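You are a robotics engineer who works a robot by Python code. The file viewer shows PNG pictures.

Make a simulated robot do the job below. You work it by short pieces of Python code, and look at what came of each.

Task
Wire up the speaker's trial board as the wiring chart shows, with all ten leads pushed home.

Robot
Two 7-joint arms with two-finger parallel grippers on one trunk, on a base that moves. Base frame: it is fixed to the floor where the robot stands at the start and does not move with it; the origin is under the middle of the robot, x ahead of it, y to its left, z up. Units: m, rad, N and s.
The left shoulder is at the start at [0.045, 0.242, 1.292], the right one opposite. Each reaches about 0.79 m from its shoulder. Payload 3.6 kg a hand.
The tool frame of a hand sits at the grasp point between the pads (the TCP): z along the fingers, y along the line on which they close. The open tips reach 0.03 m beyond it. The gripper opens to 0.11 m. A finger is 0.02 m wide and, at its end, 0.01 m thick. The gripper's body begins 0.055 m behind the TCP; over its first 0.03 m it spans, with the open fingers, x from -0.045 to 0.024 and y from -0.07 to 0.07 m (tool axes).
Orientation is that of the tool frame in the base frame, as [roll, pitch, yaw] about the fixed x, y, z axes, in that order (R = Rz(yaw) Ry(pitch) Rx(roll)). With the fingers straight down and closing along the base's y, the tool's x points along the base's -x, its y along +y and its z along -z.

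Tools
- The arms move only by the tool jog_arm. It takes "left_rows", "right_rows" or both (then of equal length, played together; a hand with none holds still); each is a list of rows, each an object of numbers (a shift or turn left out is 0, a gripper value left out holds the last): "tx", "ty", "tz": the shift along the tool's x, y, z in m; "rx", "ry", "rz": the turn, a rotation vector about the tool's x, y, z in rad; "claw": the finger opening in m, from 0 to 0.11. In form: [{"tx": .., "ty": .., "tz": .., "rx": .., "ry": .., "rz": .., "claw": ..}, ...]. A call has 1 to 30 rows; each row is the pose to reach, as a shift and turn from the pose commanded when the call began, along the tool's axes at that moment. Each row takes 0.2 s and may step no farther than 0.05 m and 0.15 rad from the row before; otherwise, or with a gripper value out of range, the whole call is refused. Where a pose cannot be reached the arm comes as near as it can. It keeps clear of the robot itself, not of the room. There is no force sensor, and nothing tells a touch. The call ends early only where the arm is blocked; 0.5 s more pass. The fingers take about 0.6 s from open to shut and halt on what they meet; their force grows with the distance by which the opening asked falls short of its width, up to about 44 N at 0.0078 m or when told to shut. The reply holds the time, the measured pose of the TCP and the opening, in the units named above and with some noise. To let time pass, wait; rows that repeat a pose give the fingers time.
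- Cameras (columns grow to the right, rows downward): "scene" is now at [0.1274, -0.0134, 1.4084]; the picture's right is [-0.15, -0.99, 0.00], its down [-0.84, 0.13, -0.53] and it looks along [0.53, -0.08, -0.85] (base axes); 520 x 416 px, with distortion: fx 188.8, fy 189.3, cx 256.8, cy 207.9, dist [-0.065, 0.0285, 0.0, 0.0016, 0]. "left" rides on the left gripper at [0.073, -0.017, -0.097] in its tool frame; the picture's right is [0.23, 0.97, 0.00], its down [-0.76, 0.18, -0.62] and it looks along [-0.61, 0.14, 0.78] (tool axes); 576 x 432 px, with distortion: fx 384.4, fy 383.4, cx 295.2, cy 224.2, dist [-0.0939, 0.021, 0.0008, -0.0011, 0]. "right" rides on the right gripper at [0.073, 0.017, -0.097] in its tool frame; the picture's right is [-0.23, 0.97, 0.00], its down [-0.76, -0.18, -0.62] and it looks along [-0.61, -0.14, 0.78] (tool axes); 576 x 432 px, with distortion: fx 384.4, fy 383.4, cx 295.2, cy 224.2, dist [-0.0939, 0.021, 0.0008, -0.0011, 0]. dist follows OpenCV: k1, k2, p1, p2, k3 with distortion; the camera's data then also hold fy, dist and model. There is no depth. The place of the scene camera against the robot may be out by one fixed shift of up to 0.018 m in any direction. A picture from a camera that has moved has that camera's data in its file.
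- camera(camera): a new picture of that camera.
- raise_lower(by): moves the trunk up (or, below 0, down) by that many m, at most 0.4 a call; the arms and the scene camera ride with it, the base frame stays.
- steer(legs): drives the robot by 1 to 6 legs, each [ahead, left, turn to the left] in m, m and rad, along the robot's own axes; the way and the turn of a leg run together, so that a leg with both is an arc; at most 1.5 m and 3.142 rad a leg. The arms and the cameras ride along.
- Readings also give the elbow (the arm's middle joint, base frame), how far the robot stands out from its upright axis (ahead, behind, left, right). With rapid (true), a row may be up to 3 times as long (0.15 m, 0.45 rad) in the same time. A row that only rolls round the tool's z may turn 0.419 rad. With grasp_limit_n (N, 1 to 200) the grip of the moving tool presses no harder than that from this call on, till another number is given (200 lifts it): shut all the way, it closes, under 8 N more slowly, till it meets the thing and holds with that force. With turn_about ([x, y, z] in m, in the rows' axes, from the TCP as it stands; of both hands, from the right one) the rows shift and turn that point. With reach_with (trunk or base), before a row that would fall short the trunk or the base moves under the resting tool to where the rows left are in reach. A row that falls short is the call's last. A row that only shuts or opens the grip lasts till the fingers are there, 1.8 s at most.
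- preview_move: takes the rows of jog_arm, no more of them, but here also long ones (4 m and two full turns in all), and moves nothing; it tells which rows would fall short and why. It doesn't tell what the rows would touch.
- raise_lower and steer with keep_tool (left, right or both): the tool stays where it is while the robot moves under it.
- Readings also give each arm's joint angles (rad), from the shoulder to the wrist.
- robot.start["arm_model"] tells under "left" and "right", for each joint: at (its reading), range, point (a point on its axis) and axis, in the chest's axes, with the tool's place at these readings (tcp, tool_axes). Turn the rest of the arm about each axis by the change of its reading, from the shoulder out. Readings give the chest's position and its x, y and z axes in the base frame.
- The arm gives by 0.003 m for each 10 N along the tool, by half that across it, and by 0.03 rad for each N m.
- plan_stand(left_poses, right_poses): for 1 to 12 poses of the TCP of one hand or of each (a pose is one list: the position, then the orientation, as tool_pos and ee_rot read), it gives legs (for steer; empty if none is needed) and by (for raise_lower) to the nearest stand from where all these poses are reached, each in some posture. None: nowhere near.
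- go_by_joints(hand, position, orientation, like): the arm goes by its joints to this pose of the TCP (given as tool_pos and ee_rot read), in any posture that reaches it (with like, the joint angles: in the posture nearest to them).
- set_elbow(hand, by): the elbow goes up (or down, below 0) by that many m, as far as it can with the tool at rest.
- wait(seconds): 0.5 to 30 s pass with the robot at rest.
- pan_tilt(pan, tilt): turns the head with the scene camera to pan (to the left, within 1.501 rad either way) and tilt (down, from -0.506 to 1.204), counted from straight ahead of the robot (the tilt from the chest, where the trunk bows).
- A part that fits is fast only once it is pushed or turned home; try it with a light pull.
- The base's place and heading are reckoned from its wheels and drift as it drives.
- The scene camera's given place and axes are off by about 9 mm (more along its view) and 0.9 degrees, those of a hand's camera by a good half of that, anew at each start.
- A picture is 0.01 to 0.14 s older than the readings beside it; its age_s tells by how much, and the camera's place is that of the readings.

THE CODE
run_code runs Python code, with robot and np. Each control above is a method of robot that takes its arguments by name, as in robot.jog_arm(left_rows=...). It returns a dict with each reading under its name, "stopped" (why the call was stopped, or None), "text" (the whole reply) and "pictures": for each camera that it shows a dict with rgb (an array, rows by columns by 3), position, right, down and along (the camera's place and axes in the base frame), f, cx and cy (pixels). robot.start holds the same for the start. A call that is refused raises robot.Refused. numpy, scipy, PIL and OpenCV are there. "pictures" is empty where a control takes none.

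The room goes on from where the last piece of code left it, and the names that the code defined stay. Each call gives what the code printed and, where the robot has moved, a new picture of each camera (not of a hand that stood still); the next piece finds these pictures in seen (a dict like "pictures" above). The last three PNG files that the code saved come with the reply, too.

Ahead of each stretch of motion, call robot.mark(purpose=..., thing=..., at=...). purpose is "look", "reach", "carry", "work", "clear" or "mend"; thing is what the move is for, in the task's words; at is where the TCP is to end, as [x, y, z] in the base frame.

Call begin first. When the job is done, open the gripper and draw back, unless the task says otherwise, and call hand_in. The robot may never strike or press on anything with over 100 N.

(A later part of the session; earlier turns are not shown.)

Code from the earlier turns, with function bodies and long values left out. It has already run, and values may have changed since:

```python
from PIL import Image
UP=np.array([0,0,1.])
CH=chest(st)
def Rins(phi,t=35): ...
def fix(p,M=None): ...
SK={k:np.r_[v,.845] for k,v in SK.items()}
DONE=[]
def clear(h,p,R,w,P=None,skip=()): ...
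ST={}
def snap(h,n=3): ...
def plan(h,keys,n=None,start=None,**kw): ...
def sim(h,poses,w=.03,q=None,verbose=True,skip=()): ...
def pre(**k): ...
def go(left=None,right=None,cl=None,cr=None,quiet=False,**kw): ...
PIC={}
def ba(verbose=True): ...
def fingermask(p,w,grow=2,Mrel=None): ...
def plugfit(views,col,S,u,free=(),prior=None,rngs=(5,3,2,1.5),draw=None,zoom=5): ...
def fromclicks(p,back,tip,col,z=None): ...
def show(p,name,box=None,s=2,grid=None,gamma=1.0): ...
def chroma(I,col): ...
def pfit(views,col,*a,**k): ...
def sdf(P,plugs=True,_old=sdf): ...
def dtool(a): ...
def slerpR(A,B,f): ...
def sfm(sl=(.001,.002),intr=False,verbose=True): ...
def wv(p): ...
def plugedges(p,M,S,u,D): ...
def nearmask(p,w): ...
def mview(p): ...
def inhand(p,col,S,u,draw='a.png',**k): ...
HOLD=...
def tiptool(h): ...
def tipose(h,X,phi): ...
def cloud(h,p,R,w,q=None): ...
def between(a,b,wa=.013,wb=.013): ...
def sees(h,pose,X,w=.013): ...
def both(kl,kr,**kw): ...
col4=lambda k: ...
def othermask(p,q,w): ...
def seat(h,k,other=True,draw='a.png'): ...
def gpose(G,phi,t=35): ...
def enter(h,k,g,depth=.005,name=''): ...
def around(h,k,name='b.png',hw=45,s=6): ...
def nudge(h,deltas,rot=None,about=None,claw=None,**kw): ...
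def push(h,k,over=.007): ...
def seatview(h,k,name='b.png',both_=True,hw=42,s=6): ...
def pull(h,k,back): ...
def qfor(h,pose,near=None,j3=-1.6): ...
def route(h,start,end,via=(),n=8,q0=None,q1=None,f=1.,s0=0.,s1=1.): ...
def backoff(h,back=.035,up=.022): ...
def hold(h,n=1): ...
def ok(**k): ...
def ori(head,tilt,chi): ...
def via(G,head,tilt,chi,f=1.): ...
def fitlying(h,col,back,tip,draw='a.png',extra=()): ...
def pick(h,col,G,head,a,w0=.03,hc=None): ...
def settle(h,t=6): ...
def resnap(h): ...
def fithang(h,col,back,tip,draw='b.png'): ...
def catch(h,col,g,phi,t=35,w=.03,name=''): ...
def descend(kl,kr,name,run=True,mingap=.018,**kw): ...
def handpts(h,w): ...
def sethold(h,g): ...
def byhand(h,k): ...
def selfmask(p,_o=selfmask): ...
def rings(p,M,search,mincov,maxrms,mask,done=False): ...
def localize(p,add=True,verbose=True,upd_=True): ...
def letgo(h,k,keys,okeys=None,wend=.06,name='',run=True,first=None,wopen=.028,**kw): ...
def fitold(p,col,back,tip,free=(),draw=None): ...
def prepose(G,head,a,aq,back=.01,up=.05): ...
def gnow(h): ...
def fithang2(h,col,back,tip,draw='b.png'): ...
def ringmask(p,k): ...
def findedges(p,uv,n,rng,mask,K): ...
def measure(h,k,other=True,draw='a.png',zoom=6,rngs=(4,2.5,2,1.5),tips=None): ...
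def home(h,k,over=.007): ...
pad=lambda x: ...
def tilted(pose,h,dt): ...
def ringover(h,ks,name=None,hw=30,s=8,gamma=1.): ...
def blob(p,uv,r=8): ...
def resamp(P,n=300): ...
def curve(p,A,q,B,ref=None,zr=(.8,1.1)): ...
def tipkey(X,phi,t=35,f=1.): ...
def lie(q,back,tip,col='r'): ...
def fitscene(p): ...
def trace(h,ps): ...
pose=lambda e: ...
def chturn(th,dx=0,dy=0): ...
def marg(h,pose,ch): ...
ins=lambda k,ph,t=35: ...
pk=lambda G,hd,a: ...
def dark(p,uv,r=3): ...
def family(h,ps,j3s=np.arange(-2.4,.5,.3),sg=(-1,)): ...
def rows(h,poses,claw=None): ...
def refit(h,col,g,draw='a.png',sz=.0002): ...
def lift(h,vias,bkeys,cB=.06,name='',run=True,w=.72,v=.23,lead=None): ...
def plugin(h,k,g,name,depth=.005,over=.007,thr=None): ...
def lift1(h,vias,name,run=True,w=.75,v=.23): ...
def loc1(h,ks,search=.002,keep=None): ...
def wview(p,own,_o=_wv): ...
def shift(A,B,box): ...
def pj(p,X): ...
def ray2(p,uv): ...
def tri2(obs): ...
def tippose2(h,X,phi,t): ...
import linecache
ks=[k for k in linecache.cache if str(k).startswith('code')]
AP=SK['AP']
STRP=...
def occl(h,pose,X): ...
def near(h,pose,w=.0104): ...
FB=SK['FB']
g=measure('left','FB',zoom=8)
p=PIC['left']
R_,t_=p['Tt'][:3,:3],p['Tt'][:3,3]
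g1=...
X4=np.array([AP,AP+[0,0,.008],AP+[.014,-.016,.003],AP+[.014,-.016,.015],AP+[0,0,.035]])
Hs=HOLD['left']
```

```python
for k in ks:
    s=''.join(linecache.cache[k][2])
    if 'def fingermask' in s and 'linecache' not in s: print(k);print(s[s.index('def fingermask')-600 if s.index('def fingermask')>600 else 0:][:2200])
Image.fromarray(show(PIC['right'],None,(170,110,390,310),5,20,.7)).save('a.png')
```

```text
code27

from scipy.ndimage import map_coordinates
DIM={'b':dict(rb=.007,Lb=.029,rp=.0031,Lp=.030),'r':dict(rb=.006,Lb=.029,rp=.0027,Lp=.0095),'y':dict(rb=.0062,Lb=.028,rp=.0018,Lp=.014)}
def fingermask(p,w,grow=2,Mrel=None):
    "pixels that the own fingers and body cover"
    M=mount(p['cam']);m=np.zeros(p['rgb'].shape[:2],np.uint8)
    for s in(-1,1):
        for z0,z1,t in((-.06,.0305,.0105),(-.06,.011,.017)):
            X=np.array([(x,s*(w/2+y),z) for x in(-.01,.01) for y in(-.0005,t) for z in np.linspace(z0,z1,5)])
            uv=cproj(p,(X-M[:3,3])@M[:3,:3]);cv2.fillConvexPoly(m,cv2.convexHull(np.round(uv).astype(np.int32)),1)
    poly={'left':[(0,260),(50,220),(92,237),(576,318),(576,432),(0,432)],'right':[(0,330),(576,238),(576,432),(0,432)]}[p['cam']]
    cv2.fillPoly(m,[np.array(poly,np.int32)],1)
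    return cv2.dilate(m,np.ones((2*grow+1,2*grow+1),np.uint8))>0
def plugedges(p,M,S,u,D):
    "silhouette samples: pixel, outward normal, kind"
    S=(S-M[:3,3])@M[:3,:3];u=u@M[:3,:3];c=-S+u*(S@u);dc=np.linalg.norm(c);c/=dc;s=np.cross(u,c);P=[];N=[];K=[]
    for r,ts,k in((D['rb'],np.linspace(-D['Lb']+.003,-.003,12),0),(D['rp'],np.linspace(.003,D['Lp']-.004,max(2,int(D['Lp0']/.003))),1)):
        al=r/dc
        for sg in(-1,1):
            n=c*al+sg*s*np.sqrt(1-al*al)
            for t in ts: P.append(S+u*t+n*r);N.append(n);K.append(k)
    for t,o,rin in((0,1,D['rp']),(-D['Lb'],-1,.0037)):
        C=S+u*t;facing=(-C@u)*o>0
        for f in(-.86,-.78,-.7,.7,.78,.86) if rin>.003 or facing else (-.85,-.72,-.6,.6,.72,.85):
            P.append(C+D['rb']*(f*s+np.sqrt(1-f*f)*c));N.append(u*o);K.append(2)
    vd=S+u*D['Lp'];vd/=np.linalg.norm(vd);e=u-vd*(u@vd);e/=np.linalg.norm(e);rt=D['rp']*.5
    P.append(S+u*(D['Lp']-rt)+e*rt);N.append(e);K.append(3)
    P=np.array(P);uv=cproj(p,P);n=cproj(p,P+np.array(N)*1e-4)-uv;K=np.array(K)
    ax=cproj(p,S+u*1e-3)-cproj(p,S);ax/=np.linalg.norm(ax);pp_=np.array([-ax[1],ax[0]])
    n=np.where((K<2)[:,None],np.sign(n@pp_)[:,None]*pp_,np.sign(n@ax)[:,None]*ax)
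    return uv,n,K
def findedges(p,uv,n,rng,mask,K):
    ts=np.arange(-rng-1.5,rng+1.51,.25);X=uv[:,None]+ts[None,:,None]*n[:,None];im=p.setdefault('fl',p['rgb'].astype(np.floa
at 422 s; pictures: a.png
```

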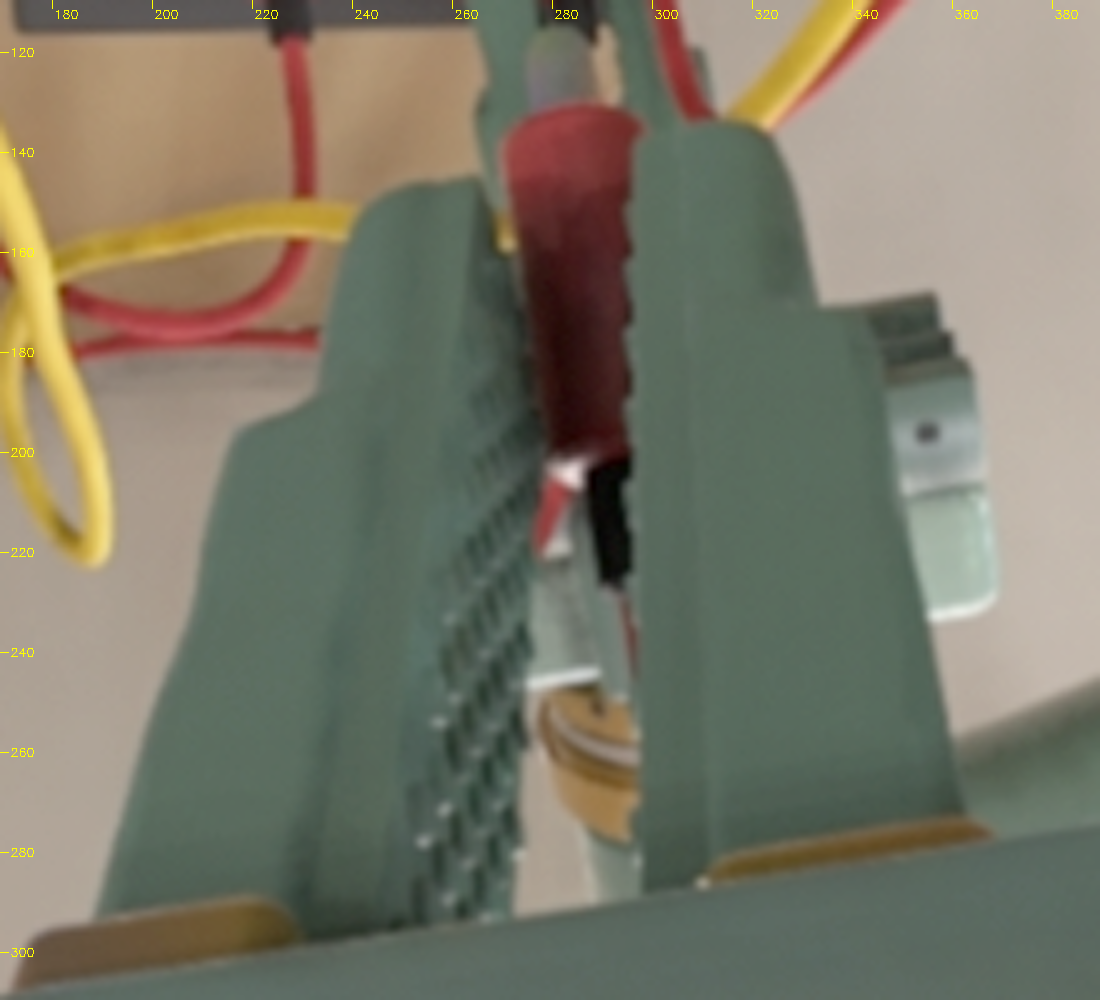

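```python
eB=tipose('right',AP+[.017,-.010,.008],140)
print(marg('right',tipose('right',AP,140),CH),clear('right',*tipose('right',AP-[0,0,.0093],140),.0104,None,('plugAP',)),sees('right',eB,[AP]),occl('right',eB,[AP]))
okeys=[tipose('right',AP+[.044,-.026,.06],132)+(.8,),tipose('right',AP+[.036,-.021,.022],140)+(.6,),eB+(.4,)]
for P in plan('right',okeys,v=.1,sm=.2): print(((P[0]+P[1]@tiptool('right')-AP)*1e3).round(),near('right',P))
pL,RL=ST['left']['p'],ST['left']['R']
keys=[(pL+[-.003,.006,.04],RL,.6),gpose(FB+[-.02,.03,.07],-60,37)+(.6,)]
letgo('left','FB',keys,okeys,name='red plug to amplifier POWER',wopen=.022,wend=.03,run=False)
```

```text
(0.44, 2) {'finger': (0.0009, 'plugAI'), 'body': (0.0249, 'plugAO'), 'cam': (0.0159, 'plugTO'), 'wrist': (0.0579, 'plugTO')} [([294, 117], 'ok')] [(9, '')]
[ 46. -29. 100.] {'finger': (40, 'f'), 'body': (97, 'f'), 'cam': (121, 'f')}
[ 46. -29.  96.] {'finger': (36, 'f'), 'body': (91, 'f'), 'cam': (116, 'f')}
[ 45. -28.  84.] {'finger': (28, 'f'), 'body': (79, 'f'), 'cam': (105, 'f')}
[ 44. -27.  70.] {'finger': (21, 'f'), 'body': (64, 'f'), 'cam': (92, 'f')}
[ 43. -25.  56.] {'finger': (18, 'f'), 'body': (50, 'f'), 'cam': (81, 'f')}
[ 40. -24.  43.] {'finger': (16, 'f'), 'body': (37, 'f'), 'cam': (73, 'f')}
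[ 38. -22.  32.] {'finger': (12, 'f'), 'body': (24, 'f'), 'cam': (65, 'f')}
[ 34. -20.  23.] {'finger': (11, 'f'), 'body': (14, 'f'), 'cam': (58, 'f')}
[ 29. -17.  17.] {'finger': (11, 'f'), 'body': (6, 'f'), 'cam': (51, 'f')}
[ 23. -14.  13.] {'finger': (11, 'f'), 'body': (2, 'f'), 'cam': (45, 'f')}
[ 19. -11.  10.] {'finger': (8, 'f'), 'body': (3, 'f'), 'cam': (39, 'f')}
[ 17. -10.   8.] {'finger': (7, 'f'), 'body': (3, 'f'), 'cam': (37, 'f')}
[ 17. -10.   8.] {'finger': (7, 'f'), 'body': (3, 'f'), 'cam': (37, 'f')}
right n 15 err 0.0001 dq 0.11 margin 0.38 q [ 1.03 -0.02 -1.08  1.35  1.97 -1.79 -0.54] el [ 0.45 -0.42  1.01] {'finger': (0.0106, 'plugAI', 14), 'body': (0.0483, 'plugTI', 14), 'cam': (0.0388, 'plugTO', 14), 'wrist': (0.0748, 'plugTO', 14), 'arm': (0.0594, 'plugMI', 14)}
left n 8 err 0.0002 dq 0.08 margin 0.33 q [-0.1   0.98  0.23  2.19  2.05 -1.69 -0.31] el [0.05 0.23 1.02] {'finger': (0.0037, 'plugFA', 1), 'body': (0.0348, 'plugFA', 0), 'cam': (0.0889, 'F', 0), 'wrist': (0.0703, 'plugFA', 0), 'arm': (0.1037, 'plugFA', 0)}
hands min gap (0.122, 13) max grip distance 0.192
at 422 s; pictures: scene
```

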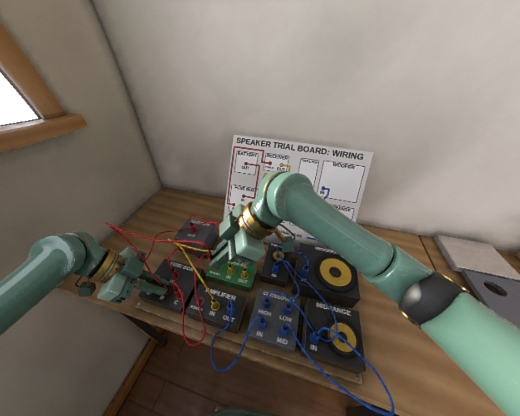

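```python
letgo('left','FB',keys,okeys,name='red plug to amplifier POWER',wopen=.022,wend=.03,run=True)
HIDE=False
g=measure('right','AP',zoom=8)
Sx=snap('scene',4);show(Sx,'b.png',(90,190,290,370),5,10,.75)
```

```text
right n 15 err 0.0001 dq 0.11 margin 0.38 q [ 1.03 -0.02 -1.08  1.35  1.97 -1.79 -0.54] el [ 0.45 -0.42  1.01] {'finger': (0.0106, 'plugAI', 14), 'body': (0.0483, 'plugTI', 14), 'cam': (0.0388, 'plugTO', 14), 'wrist': (0.0748, 'plugTO', 14), 'arm': (0.0594, 'plugMI', 14)}
left n 8 err 0.0002 dq 0.08 margin 0.33 q [-0.1   0.98  0.23  2.19  2.05 -1.69 -0.31] el [0.05 0.23 1.02] {'finger': (0.0037, 'plugFA', 1), 'body': (0.0348, 'plugFA', 0), 'cam': (0.0889, 'F', 0), 'wrist': (0.0703, 'plugFA', 0), 'arm': (0.1037, 'plugFA', 0)}
hands min gap (0.122, 13) max grip distance 0.192
left t 425.7 p [0.3894 0.099  0.931 ] err mm [-0.   1.3 -3.1] rot mrad [-6.4  5.6 -4.7] w 0.0305 q [-0.1   0.97  0.24  2.18  2.06 -1.7  -0.32] el [0.05 0.22 1.02] rd [-0.6 -0.2 -0. ]
right t 425.7 p [ 0.4568 -0.0707  0.9069] err mm [ 0.6 -0.1 -0.3] rot mrad [-4.1  3.2  6.2] w 0.01 q [ 1.03 -0.03 -1.08  1.35  1.97 -1.8  -0.53] el [ 0.46 -0.42  1.  ] rd [-2.6  1.   0.6]
["left joints allow a turn about the tool's z of: [3.316, -3.665]", "right joints allow a turn about the tool's z of: [4.189, -2.618]"]
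left loc ['FA', 'FB', 'FC', 'AP', 'TP', 'TI'] [ 0.7 -1.   1.5  1.7  1.1 -3.6] px [0.04 0.33 0.49 0.07 0.05 0.41]
right loc ['FA', 'FB', 'FC', 'FIN', 'AP'] [-0.7 -0.2  1.   0.1 -0.1  0.2] px [0.28 0.27 0.26 0.07 0.06]
right AP tip off mm [15.97 -9.32  7.97] tilt deg [ 2.  -1.5] in hand [ 4.5 -0.4 43.5] 43.0 -0.4 res [(26, 0.35), (17, 0.38)] sd [0.28 0.33 0.21]
at 426 s; pictures: scene, right, left, a.png, b.png
```

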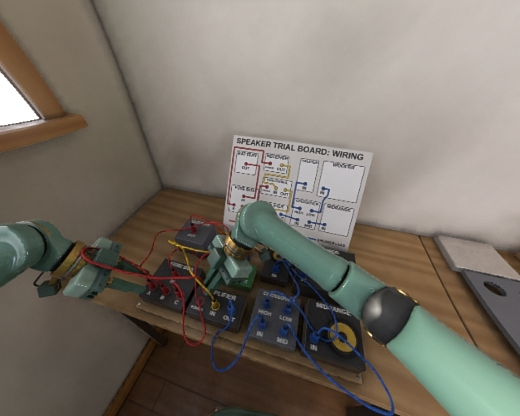

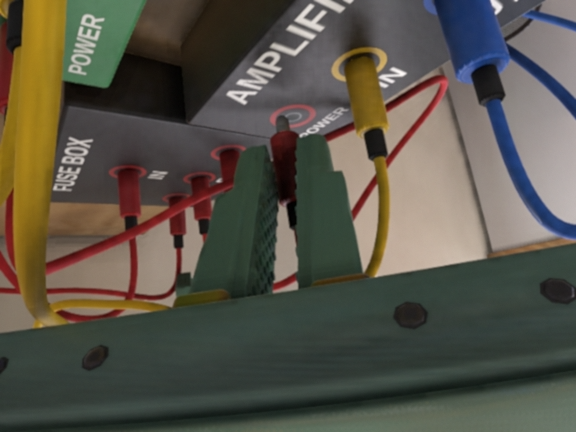

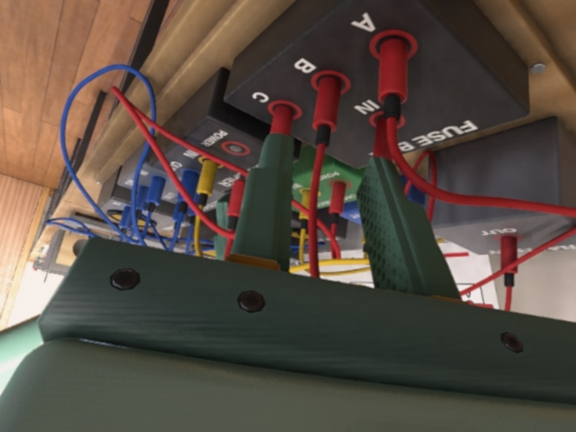

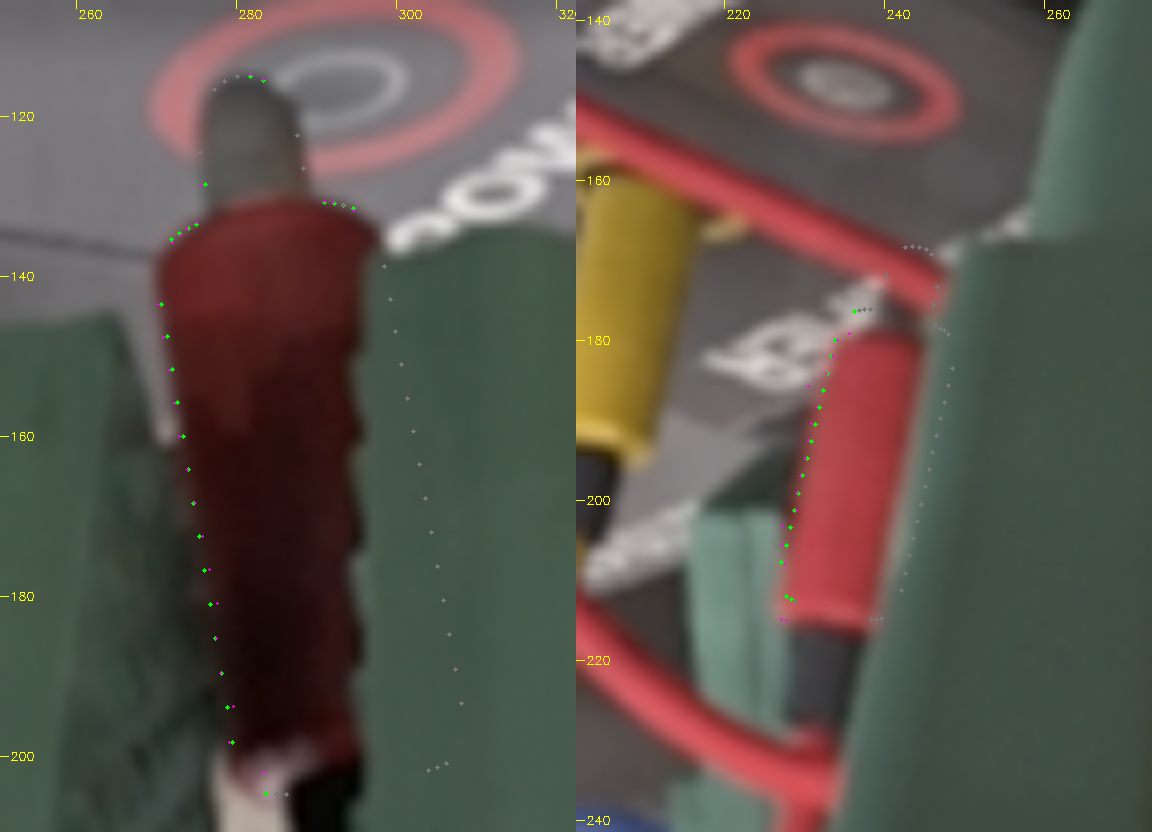

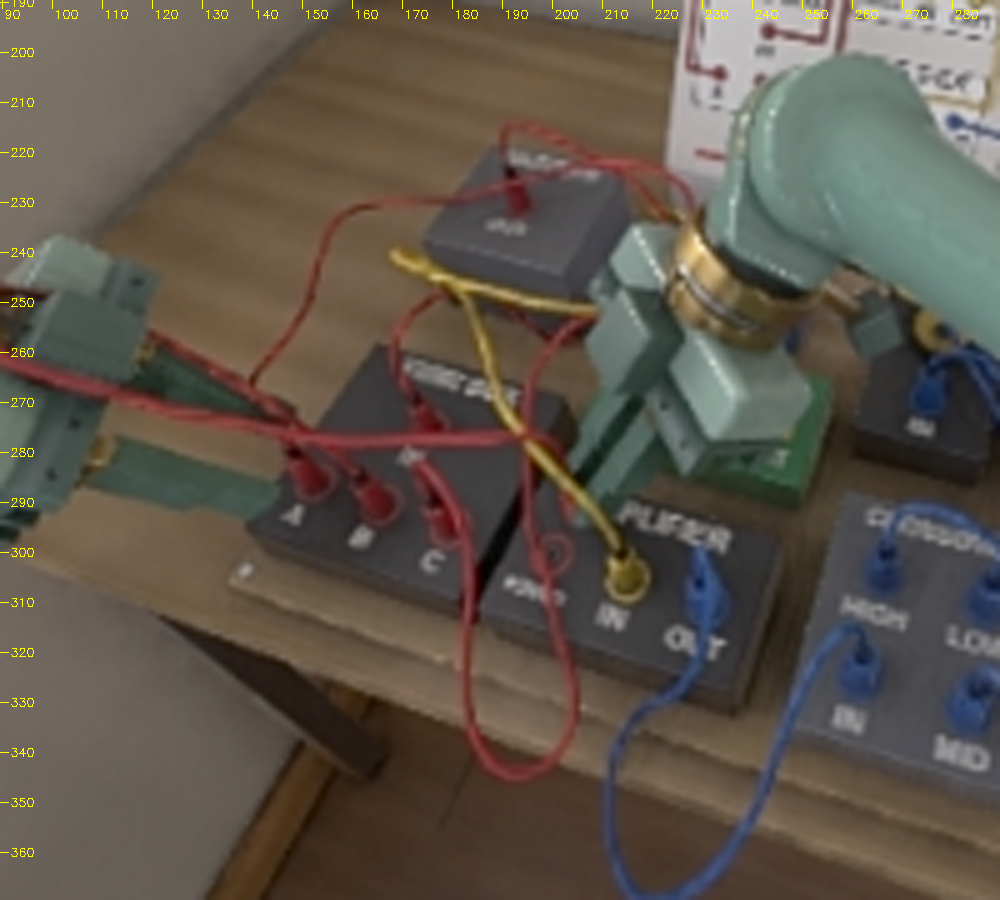

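```python
fitscene(Sx);q=fix(Sx);pl_=fix(PIC['left'],PIC['left']['M']);pr_=fix(PIC['right'],PIC['right']['M'])
Image.fromarray(np.hstack([show(PIC['left'],None,(170,120,280,230),6,10,.8),show(PIC['right'],None,(200,90,380,200),6,10,.8)])).save('a.png')
show(Sx,'b.png',(40,215,170,310),9,10,.7)
print('left vs scene');curve(pl_,[(202,150.5),(215,156.5),(225,161.5),(235,167),(246,173)],q,np.array([(194.5,270),(194.5,280),(195.3,290),(197,298),(199,306),(201.5,315),(204,328)],float),ref=AP)
```

```text
scene 1 [ 1.   1.4 -0.3 -0.6  0.4 -0.4]
left vs scene
(202, 150.5) [([-19, -13, 7], 268)]
(215, 156.5) [([-11, -6, 10], 234)]
(225, 161.5) [([-6, 0, 13], 209)]
(235, 167) [([1, 5, 16], 184)]
(246, 173) [([7, 11, 20], 157)]
at 426 s; pictures: a.png, b.png
```

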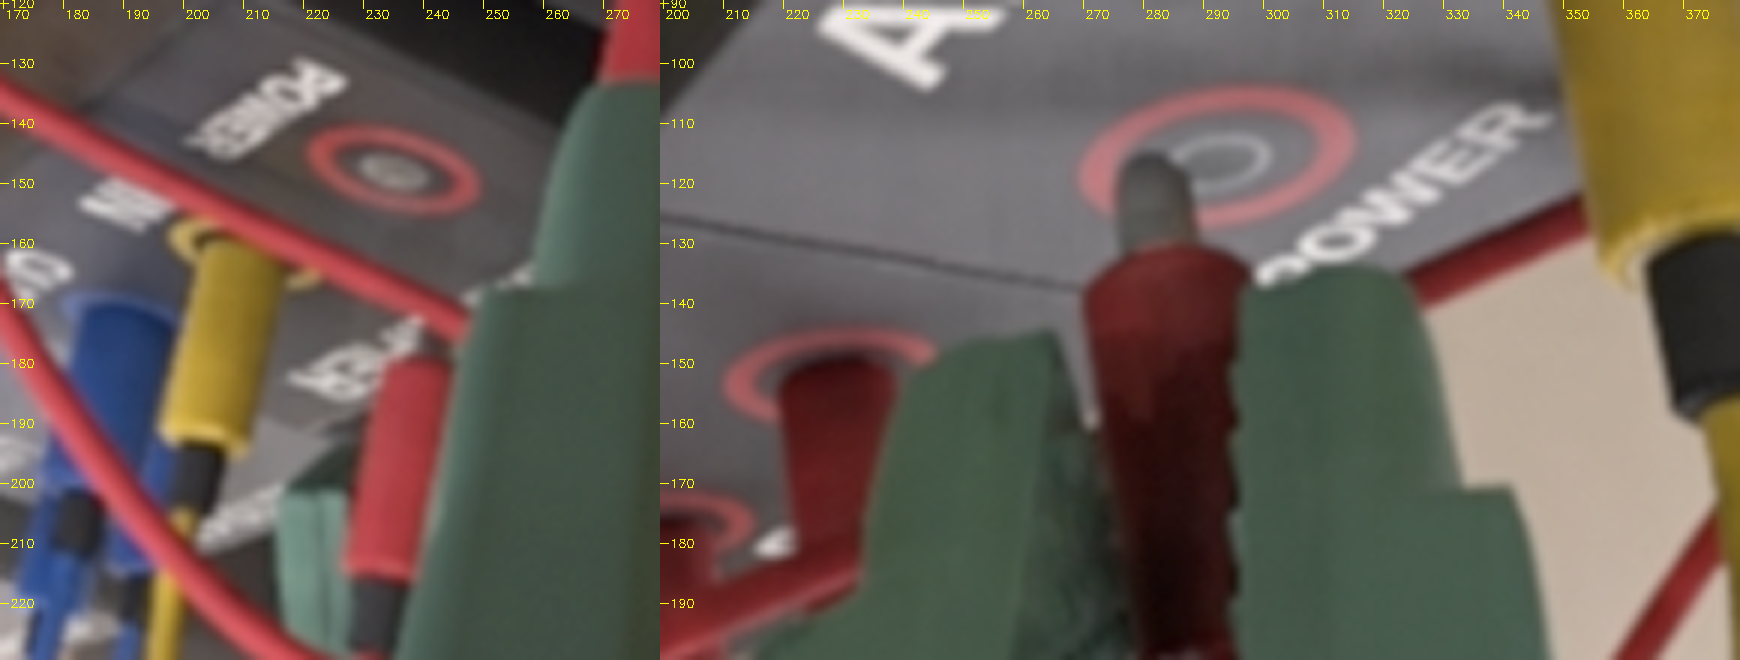

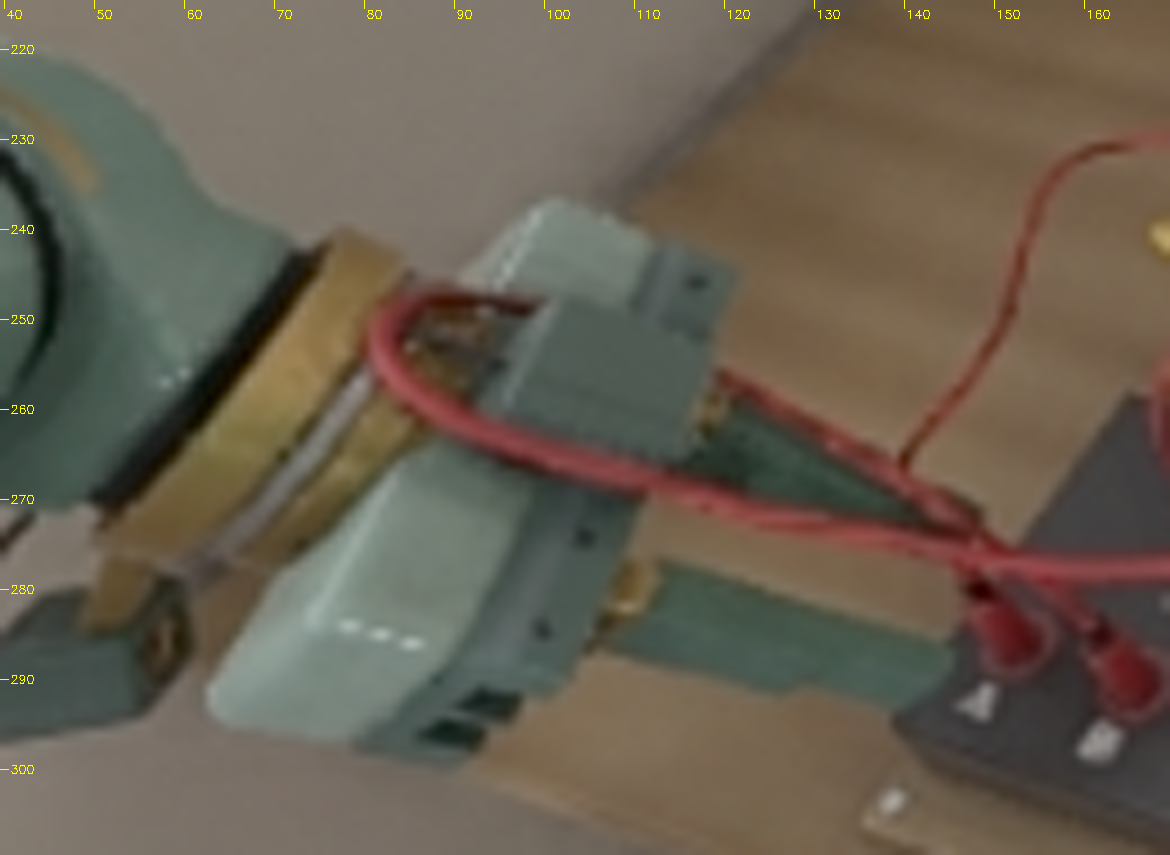

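```python
sethold('right',g);off=g['off'];c=-off*[1,1,0];dz=off[2]-.0022
robot.mark(purpose='carry',thing='red plug to amplifier POWER',at=(ST['right']['p']+c-UP*dz).tolist())
nudge('right',[c*.12-UP*dz*.6,c*.4-UP*dz,c*.75-UP*dz,c-UP*dz],rot=np.cross(g['u'],-UP)*.7,about=g['tip'])
resnap('left');HIDE=False
g=measure('right','AP',zoom=8);around('right','AP')
```

```text
["right joints allow a turn about the tool's z of: [4.189, -2.618]"]
right t 426.8 moved [-14.28   8.7   -6.28] asked [-14.86   8.51  -6.54] rot [15.9 20.2  2. ] w 0.01 rings 3
right AP tip off mm [ 2.66 -2.26  3.91] tilt deg [ 0.4 -0.4] in hand [ 5.7  0.2 40.3] 42.5 -0.3 res [(29, 0.35), (26, 0.8)] sd [0.14 0.14 0.08]
at 427 s; pictures: scene, right, a.png, b.png
```

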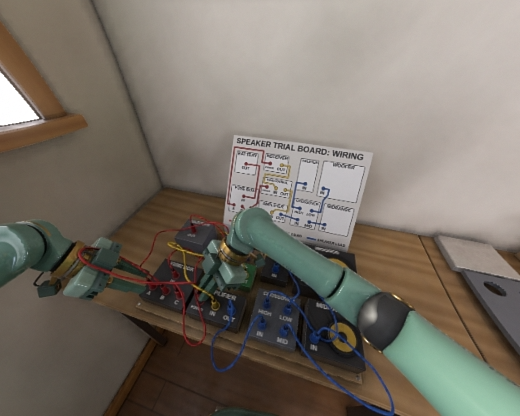

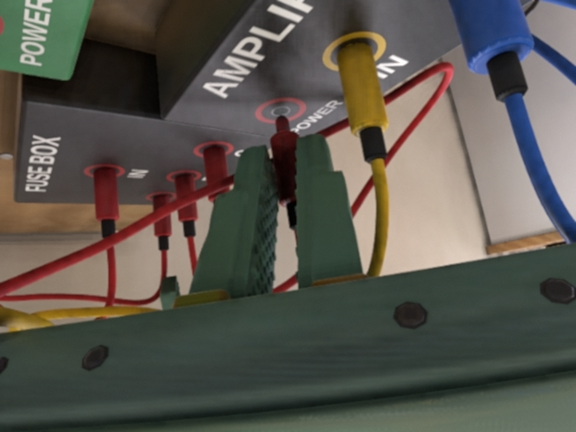

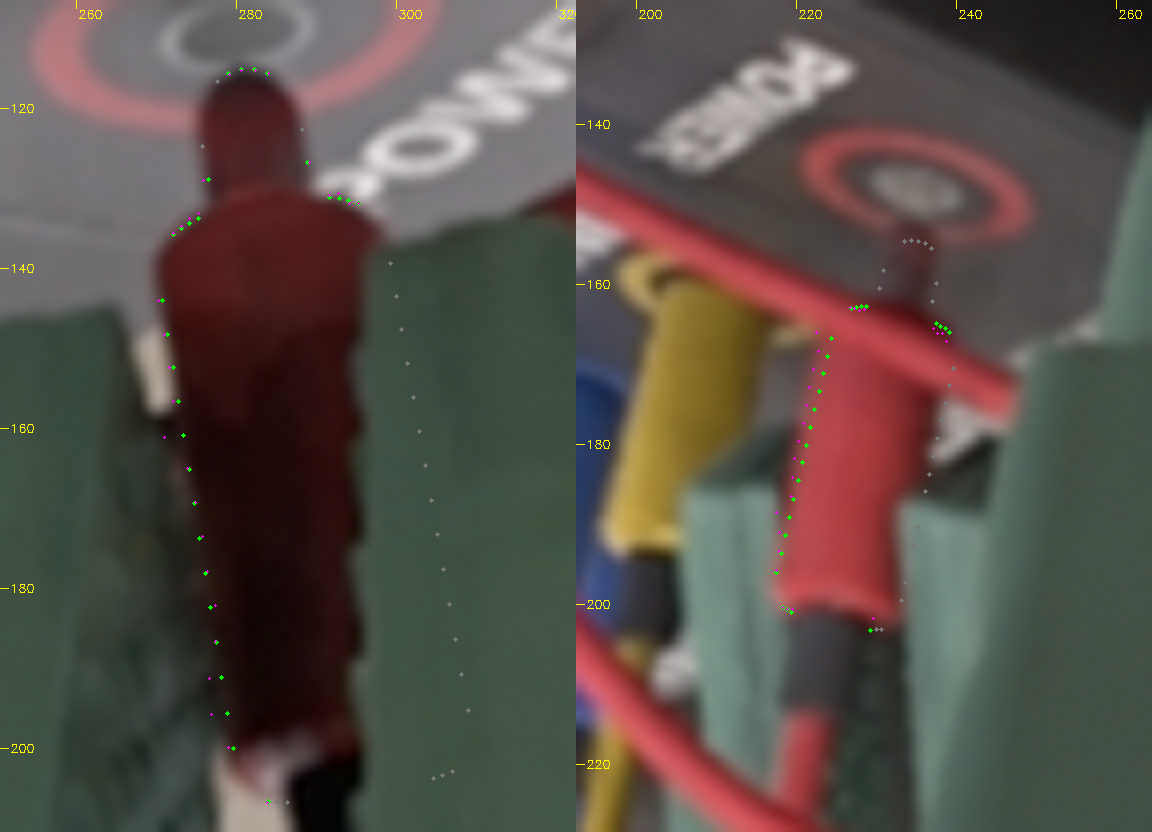

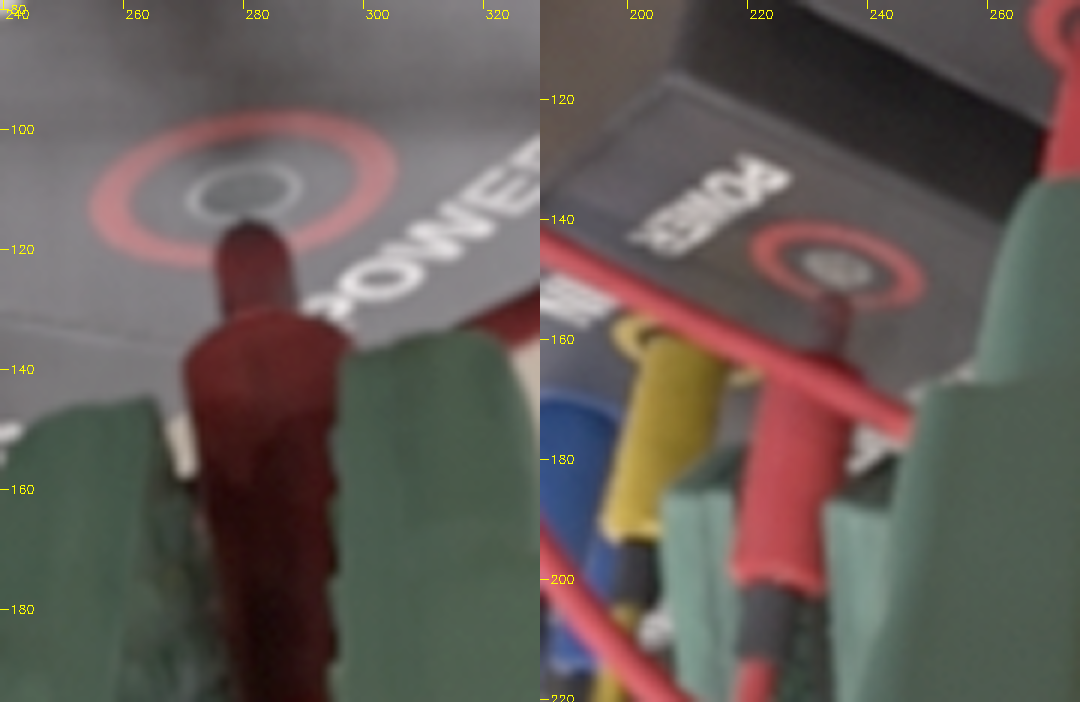

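```python
pr,pl=PIC['right'],PIC['left']
print(pj(pr,AP),pj(pl,AP))
Xh,r1=tri2([(pr,(280.1,110.3)),(pl,(235.0,148.4))]);Xt,r2=tri2([(pr,(281.7,121.3)),(pl,(233.9,157.0))])
off=Xt-Xh-[0,0,.0025];print(((Xh-AP)*1e3).round(2),(off*1e3).round(2),np.round(r1,5),np.round(r2,5))
HIDE=False
g=measure('right','AP',zoom=8,tips=[(281.7,121.3),(233.9,157.0)])
```

```text
[280.9126 110.8202] [234.9306 147.9642]
[ 0.47 -0.31  0.05] [ 1.49 -1.52  3.48] [0.0002 0.0002] [0.0002 0.0002]
right AP tip off mm [ 2.28 -1.96  3.7 ] tilt deg [ 0.  -0.3] in hand [ 5.6  0.1 40.7] 42.1 -0.1 res [(30, 0.4), (26, 0.87)] sd [0.11 0.13 0.07]
at 427 s; pictures: a.png
```

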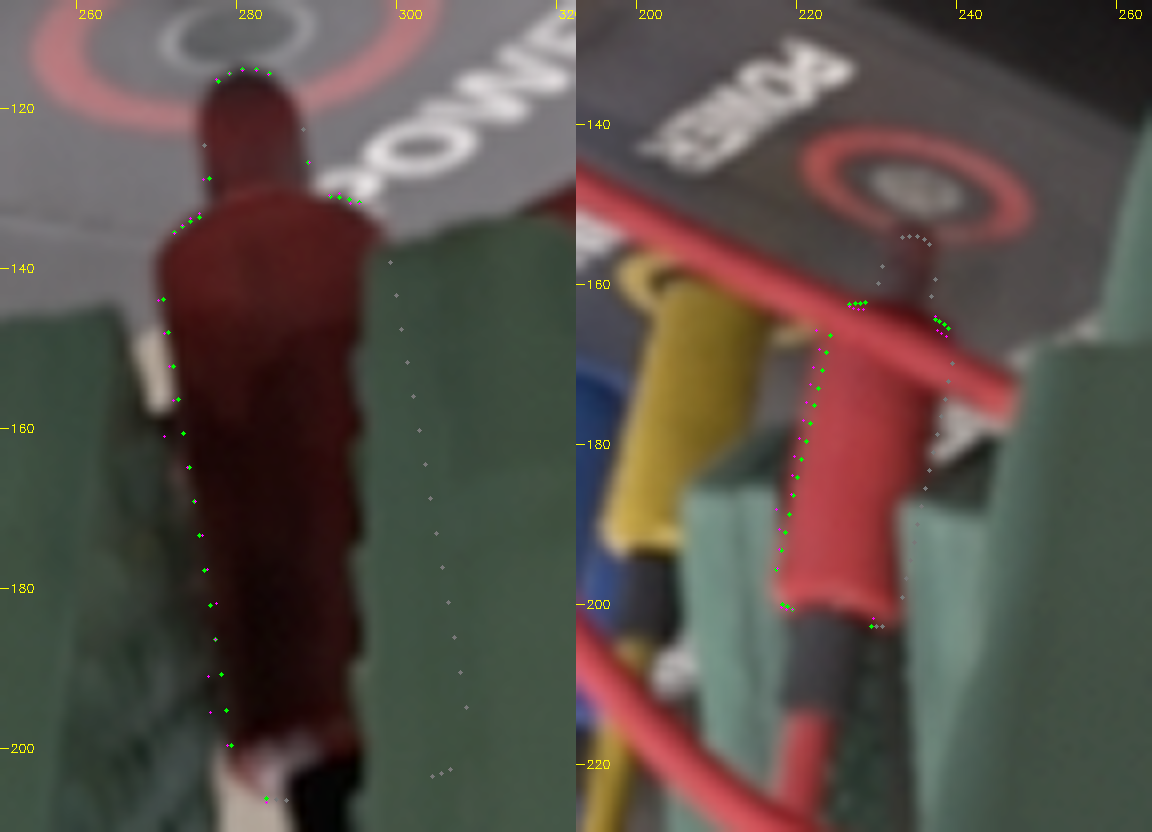

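```python
off=(off+g['off'])/2;HOLD['right'].update(S=np.array([.0055,0,.041]),u=dtool(48))
robot.mark(purpose='work',thing='red plug into amplifier POWER',at=(ST['right']['p']-off-[0,0,.0093]).tolist())
c=-off*[1,1,0];z=off[2]
nudge('right',[c*.8-UP*(z-.002),c-UP*(z-.0008),c-UP*(z+.0016),c-UP*(z+.004)])
print('tip by hand',((byhand('right','AP')-[0,0,.0093])*1e3).round(2));resnap('left');around('right','AP')
```

```text
["right joints allow a turn about the tool's z of: [4.189, -2.443]"]
right t 427.9 moved [-1.41  1.01 -6.01] asked [-1.88  1.74 -7.59] rot [ 3.7  0.1 -1.1] w 0.01 rings 4
tip by hand [ 0.8  -0.51 -2.4 ]
at 428 s; pictures: scene, right, b.png
```

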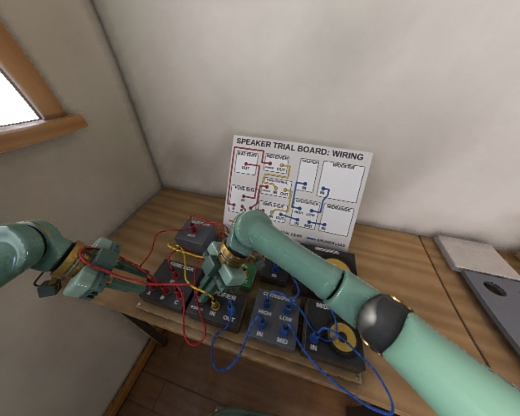

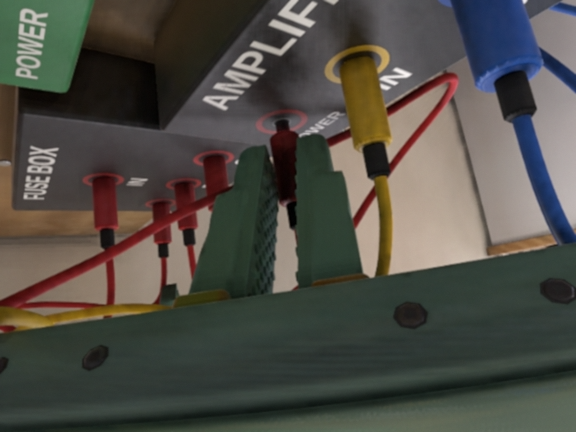

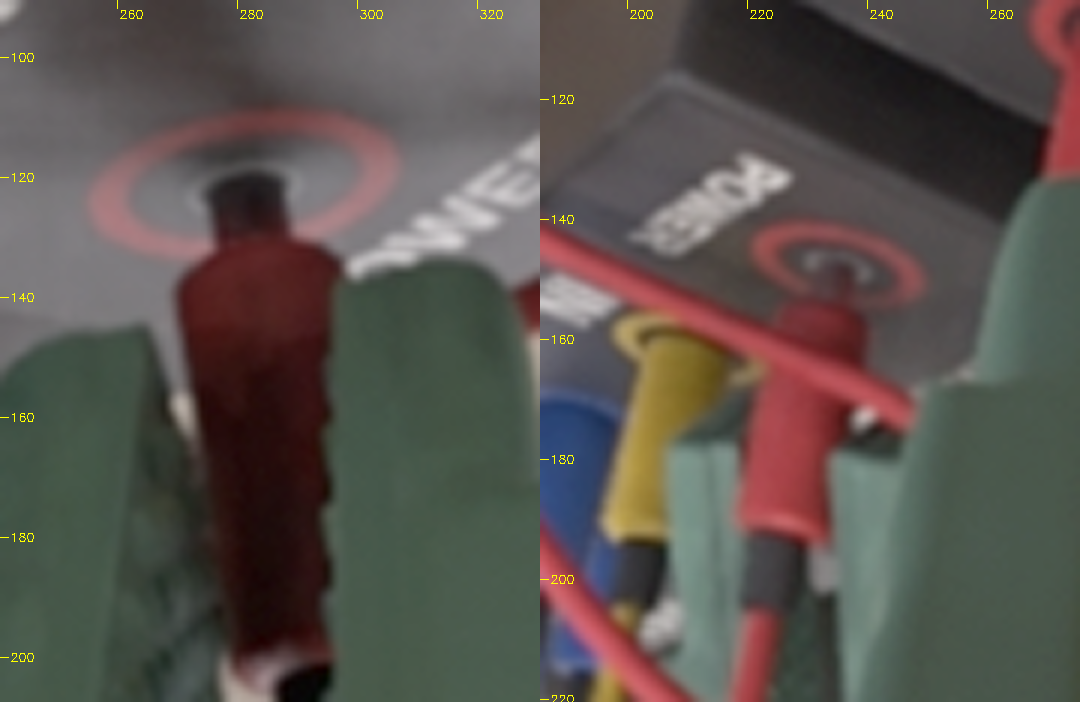

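```python
HOLD['right'].update(S=np.array([.005,0,.0418]))
print((byhand('right','AP')*1e3).round(2))
home('right','AP',.0063)
```

```text
[0.1  0.07 6.64]
["right joints allow a turn about the tool's z of: [4.189, -2.443]"]
right t 428.8 moved [ 0.26 -0.22 -6.94] asked [  0.     0.   -12.94] rot [9.1 9.8 2. ] w 0.01 rings 4
shoulder by hand [-0.01  0.12  0.02]
["right joints allow a turn about the tool's z of: [4.189, -2.443]"]
right t 429.6 moved [-0.28  0.35  0.55] asked [0.   0.   7.62] rot [-11.5 -10.6   0.4] w 0.01 rings 3
shoulder by hand [0.07 0.07 0.19]
at 430 s; pictures: scene, right, b.png
```

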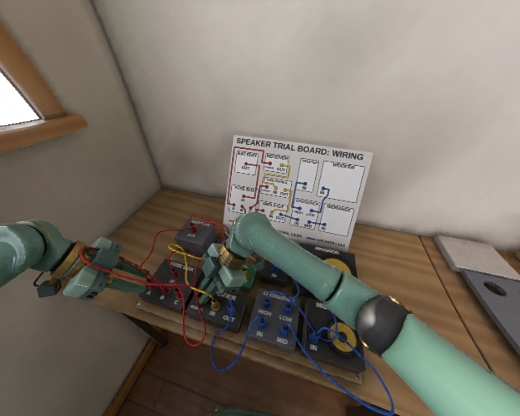

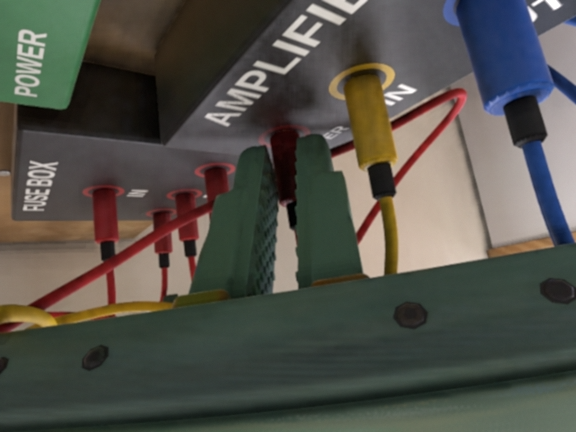

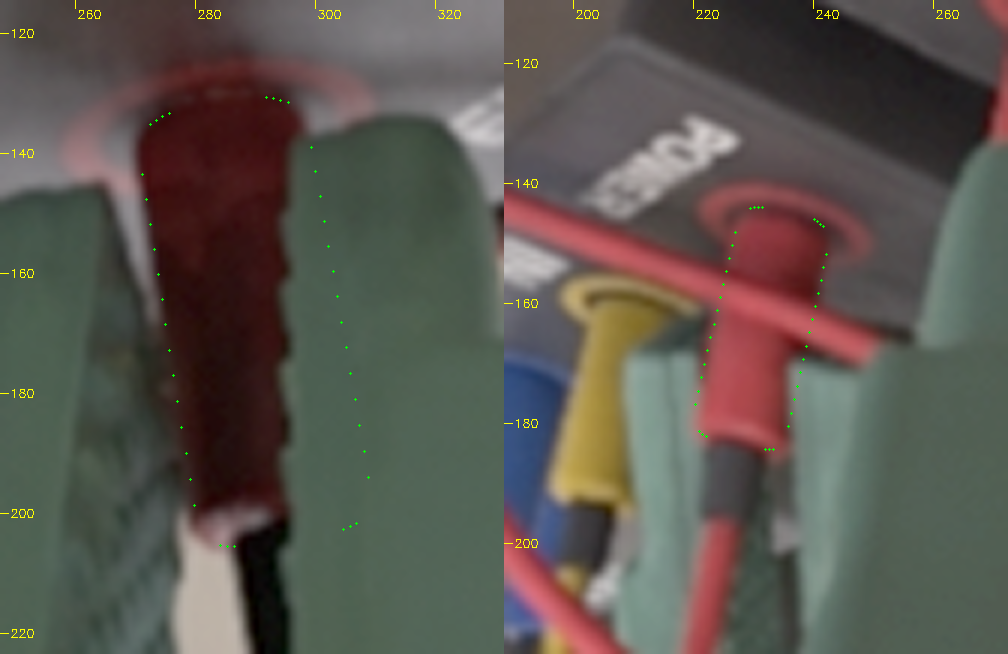

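```python
pR,RR=ST['right']['p'],ST['right']['R']
keysR=[(pR+[.008,-.005,.035],RR,.5),(pR+[.022,-.025,.10],RR),gpose((.49,-.25,1.06),115,30),gpose((.47,-.42,1.06),92,20)]
HP=np.array([-.046,0,-.10])
def hump(X,ph,t): R=Rins(ph,t);return (np.array(X)-R@HP,R)
pL,RL=ST['left']['p'],ST['left']['R'];print((pL+RL@HP).round(3))
kL=[hump((.370,.135,1.035),-62,22),hump((.363,.165,1.012),-66,2),hump((.357,.19,1.003),-68,-8)]
a=plan('left',kL,v=.08,w=.5,sm=.2);trace('left',a);sim('left',a,w=.03)
for P in a:
    X=P[0]+P[1]@HP;t1=FB+[0,0,.037]-X;t2=AP+[0,0,.037]-X;m=t1/np.linalg.norm(t1)+t2/np.linalg.norm(t2);m=P[1].T@m
    print(X.round(3),'len %.3f'%(np.linalg.norm(t1)+np.linalg.norm(t2)),'pull angle %.0f'%np.degrees(np.arctan2(-m[0],m[2])),near('left',P,.03)['finger'])
letgo('right','AP',keysR,name='hands clear',wopen=.018,wend=.08,run=False)
```

```text
[0.379 0.119 1.04 ]
0 [0.396 0.087 0.915] tilt 37 e 0.000 [-0.1   0.97  0.23  2.18  2.06 -1.7  -0.32] [0.05 0.23 1.02]
1 [0.394 0.091 0.913] tilt 35 e 0.000 [-0.1   0.99  0.23  2.18  2.05 -1.71 -0.31] [0.05 0.23 1.02]
2 [0.388 0.102 0.911] tilt 32 e 0.000 [-0.12  1.03  0.23  2.18  2.04 -1.73 -0.29] [0.05 0.23 1.03]
3 [0.38  0.117 0.908] tilt 27 e 0.000 [-0.13  1.07  0.24  2.18  2.03 -1.76 -0.28] [0.05 0.24 1.05]
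4 [0.372 0.132 0.904] tilt 22 e 0.000 [-0.15  1.12  0.24  2.18  2.02 -1.8  -0.26] [0.05 0.25 1.06]
5 [0.366 0.148 0.901] tilt 17 e 0.000 [-0.16  1.16  0.23  2.18  2.   -1.83 -0.25] [0.05 0.25 1.07]
6 [0.36  0.165 0.897] tilt 13 e 0.000 [-0.16  1.2   0.22  2.17  1.97 -1.86 -0.25] [0.05 0.26 1.08]
7 [0.354 0.182 0.893] tilt 8 e 0.000 [-0.17  1.23  0.21  2.16  1.94 -1.89 -0.25] [0.06 0.26 1.09]
8 [0.348 0.198 0.89 ] tilt 4 e 0.000 [-0.17  1.26  0.19  2.14  1.91 -1.91 -0.24] [0.06 0.26 1.1 ]
9 [0.343 0.215 0.889] tilt 1 e 0.000 [-0.18  1.29  0.18  2.13  1.89 -1.94 -0.25] [0.06 0.27 1.11]
10 [0.338 0.231 0.888] tilt 4 e 0.000 [-0.19  1.31  0.18  2.12  1.86 -1.96 -0.26] [0.06 0.27 1.11]
11 [0.335 0.242 0.889] tilt 7 e 0.000 [-0.2   1.32  0.18  2.11  1.84 -1.98 -0.26] [0.06 0.27 1.11]
12 [0.334 0.247 0.889] tilt 8 e 0.000 [-0.21  1.32  0.18  2.1   1.83 -1.99 -0.26] [0.06 0.27 1.12]
13 [0.334 0.248 0.889] tilt 8 e 0.000 [-0.21  1.32  0.18  2.1   1.83 -1.99 -0.27] [0.06 0.27 1.12]
left n 14 err 0.0001 dq 0.05 margin 0.33 q [-0.21  1.32  0.18  2.1   1.83 -1.99 -0.27] el [0.06 0.27 1.12] {'finger': (0.0145, 'plugFA', 1), 'body': (0.0944, 'plugFA', 0), 'cam': (0.0914, 'wall', 13), 'wrist': (0.0979, 'sill', 13), 'arm': (0.0402, 'sill', 13)}
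[0.379 0.119 1.04 ] len 0.398 pull angle -1 (0, 'b')
[0.378 0.121 1.04 ] len 0.400 pull angle 2 (1, 'b')
[0.376 0.124 1.039] len 0.404 pull angle 6 (2, 'b')
[0.373 0.13  1.037] len 0.409 pull angle 13 (17, 'b')
[0.371 0.135 1.035] len 0.413 pull angle 19 (34, 'b')
[0.369 0.142 1.031] len 0.416 pull angle 26 (51, 'b')
[0.367 0.149 1.026] len 0.419 pull angle 33 (68, 'b')
[0.365 0.156 1.02 ] len 0.422 pull angle 41 (87, 'b')
[0.364 0.163 1.015] len 0.427 pull angle 48 (104, 'b')
[0.362 0.172 1.01 ] len 0.435 pull angle 54 (121, 'b')
[0.359 0.18  1.007] len 0.445 pull angle 60 (136, 'b')
[0.358 0.187 1.004] len 0.453 pull angle 64 (147, 'b')
[0.357 0.189 1.003] len 0.457 pull angle 66 (151, 'b')
[0.357 0.19  1.003] len 0.457 pull angle 66 (152, 'b')
right n 21 err 0.0001 dq 0.12 margin 0.08 q [ 1.37  1.23 -0.91  2.43  2.42 -1.86  0.4 ] el [ 0.4  -0.76  1.17] {'finger': (-0.0027, 'plugAI', 1), 'body': (0.0248, 'plugAO', 0), 'cam': (0.0129, 'plugTO', 0), 'wrist': (0.0544, 'plugTO', 0), 'arm': (0.0417, 'plugMI', 0)}
hands min gap (0.109, 2) max grip distance 0.531
at 430 s; pictures: scene
```

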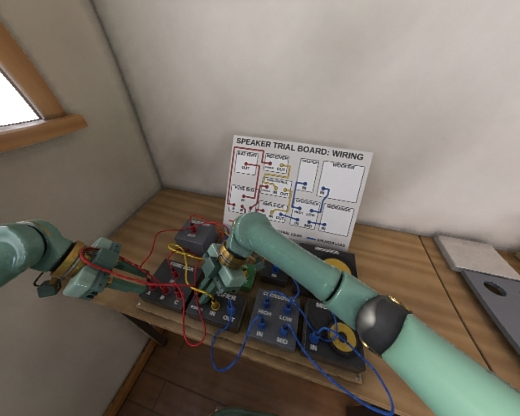

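```python
keysR=[(pR+[.006,-.004,.035],RR,.5),(pR+[.022,-.025,.10],RR),gpose((.50,-.25,1.06),115,30),gpose((.52,-.42,1.055),98,22)]
b=hold('right',2)+plan('right',keysR,v=.16,sm=.18);n=len(b)
cw=[.016]*7+list(np.linspace(.02,.08,n-7))
sim('right',b,w=cw,skip=('plugAP',))
a=hold('left',n-len(a)-1)+plan('left',kL,v=.08,w=.5,sm=.2)
if ok(left=a+[a[-1]]*(n-len(a)),right=b):
    DONE.append('AP');HOLD['right']=None
    robot.mark(purpose='clear',thing='both hands off the wired board',at=b[-1][0].tolist())
    go(left=a,right=b,cr=cw)
    localize(PIC['left']);localize(PIC['right'])
Sx=snap('scene',4);show(Sx,'b.png',(0,170,260,370),4.5,20,.75) if False else Image.fromarray(show(Sx,None,(0,170,260,370),5,20,.75)).save('b.png')
```

```text
right n 22 err 0.0001 dq 0.10 margin 0.29 q [ 1.31  1.15 -0.89  2.22  2.43 -1.91  0.17] el [ 0.41 -0.74  1.15] {'finger': (-0.0017, 'plugAI', 0), 'body': (0.0248, 'plugAO', 0), 'cam': (0.0129, 'plugTO', 0), 'wrist': (0.0544, 'plugTO', 0), 'arm': (0.0417, 'plugMI', 0)}
left t 434.6 p [0.3336 0.2463 0.9118] err mm [-1.1  1.2  1.4] rot mrad [-1.5 -3.2  3.6] w 0.0304 q [-0.25  1.32  0.24  2.11  1.84 -2.   -0.26] el [0.06 0.27 1.11] rd [-0.5 -1.  -0.4]
right t 434.6 p [ 0.5194 -0.429   1.0734] err mm [-1.7 -0.8 -2. ] rot mrad [ 2.  -0.8 -5. ] w 0.0802 q [ 1.33  1.17 -0.9   2.24  2.42 -1.89  0.16] el [ 0.41 -0.75  1.15] rd [-2.   0.4 -2.1]
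["left joints allow a turn about the tool's z of: [2.967, -3.316]", "right joints allow a turn about the tool's z of: [2.967, -3.84]"]
left loc [] [0. 0. 0. 0. 0. 0.] px []
right loc ['TO'] [ 0.5 -0.8 -1.1 -0.8 -0.1 -0.2] px [0.3]
at 435 s; pictures: scene, right, left, b.png
```

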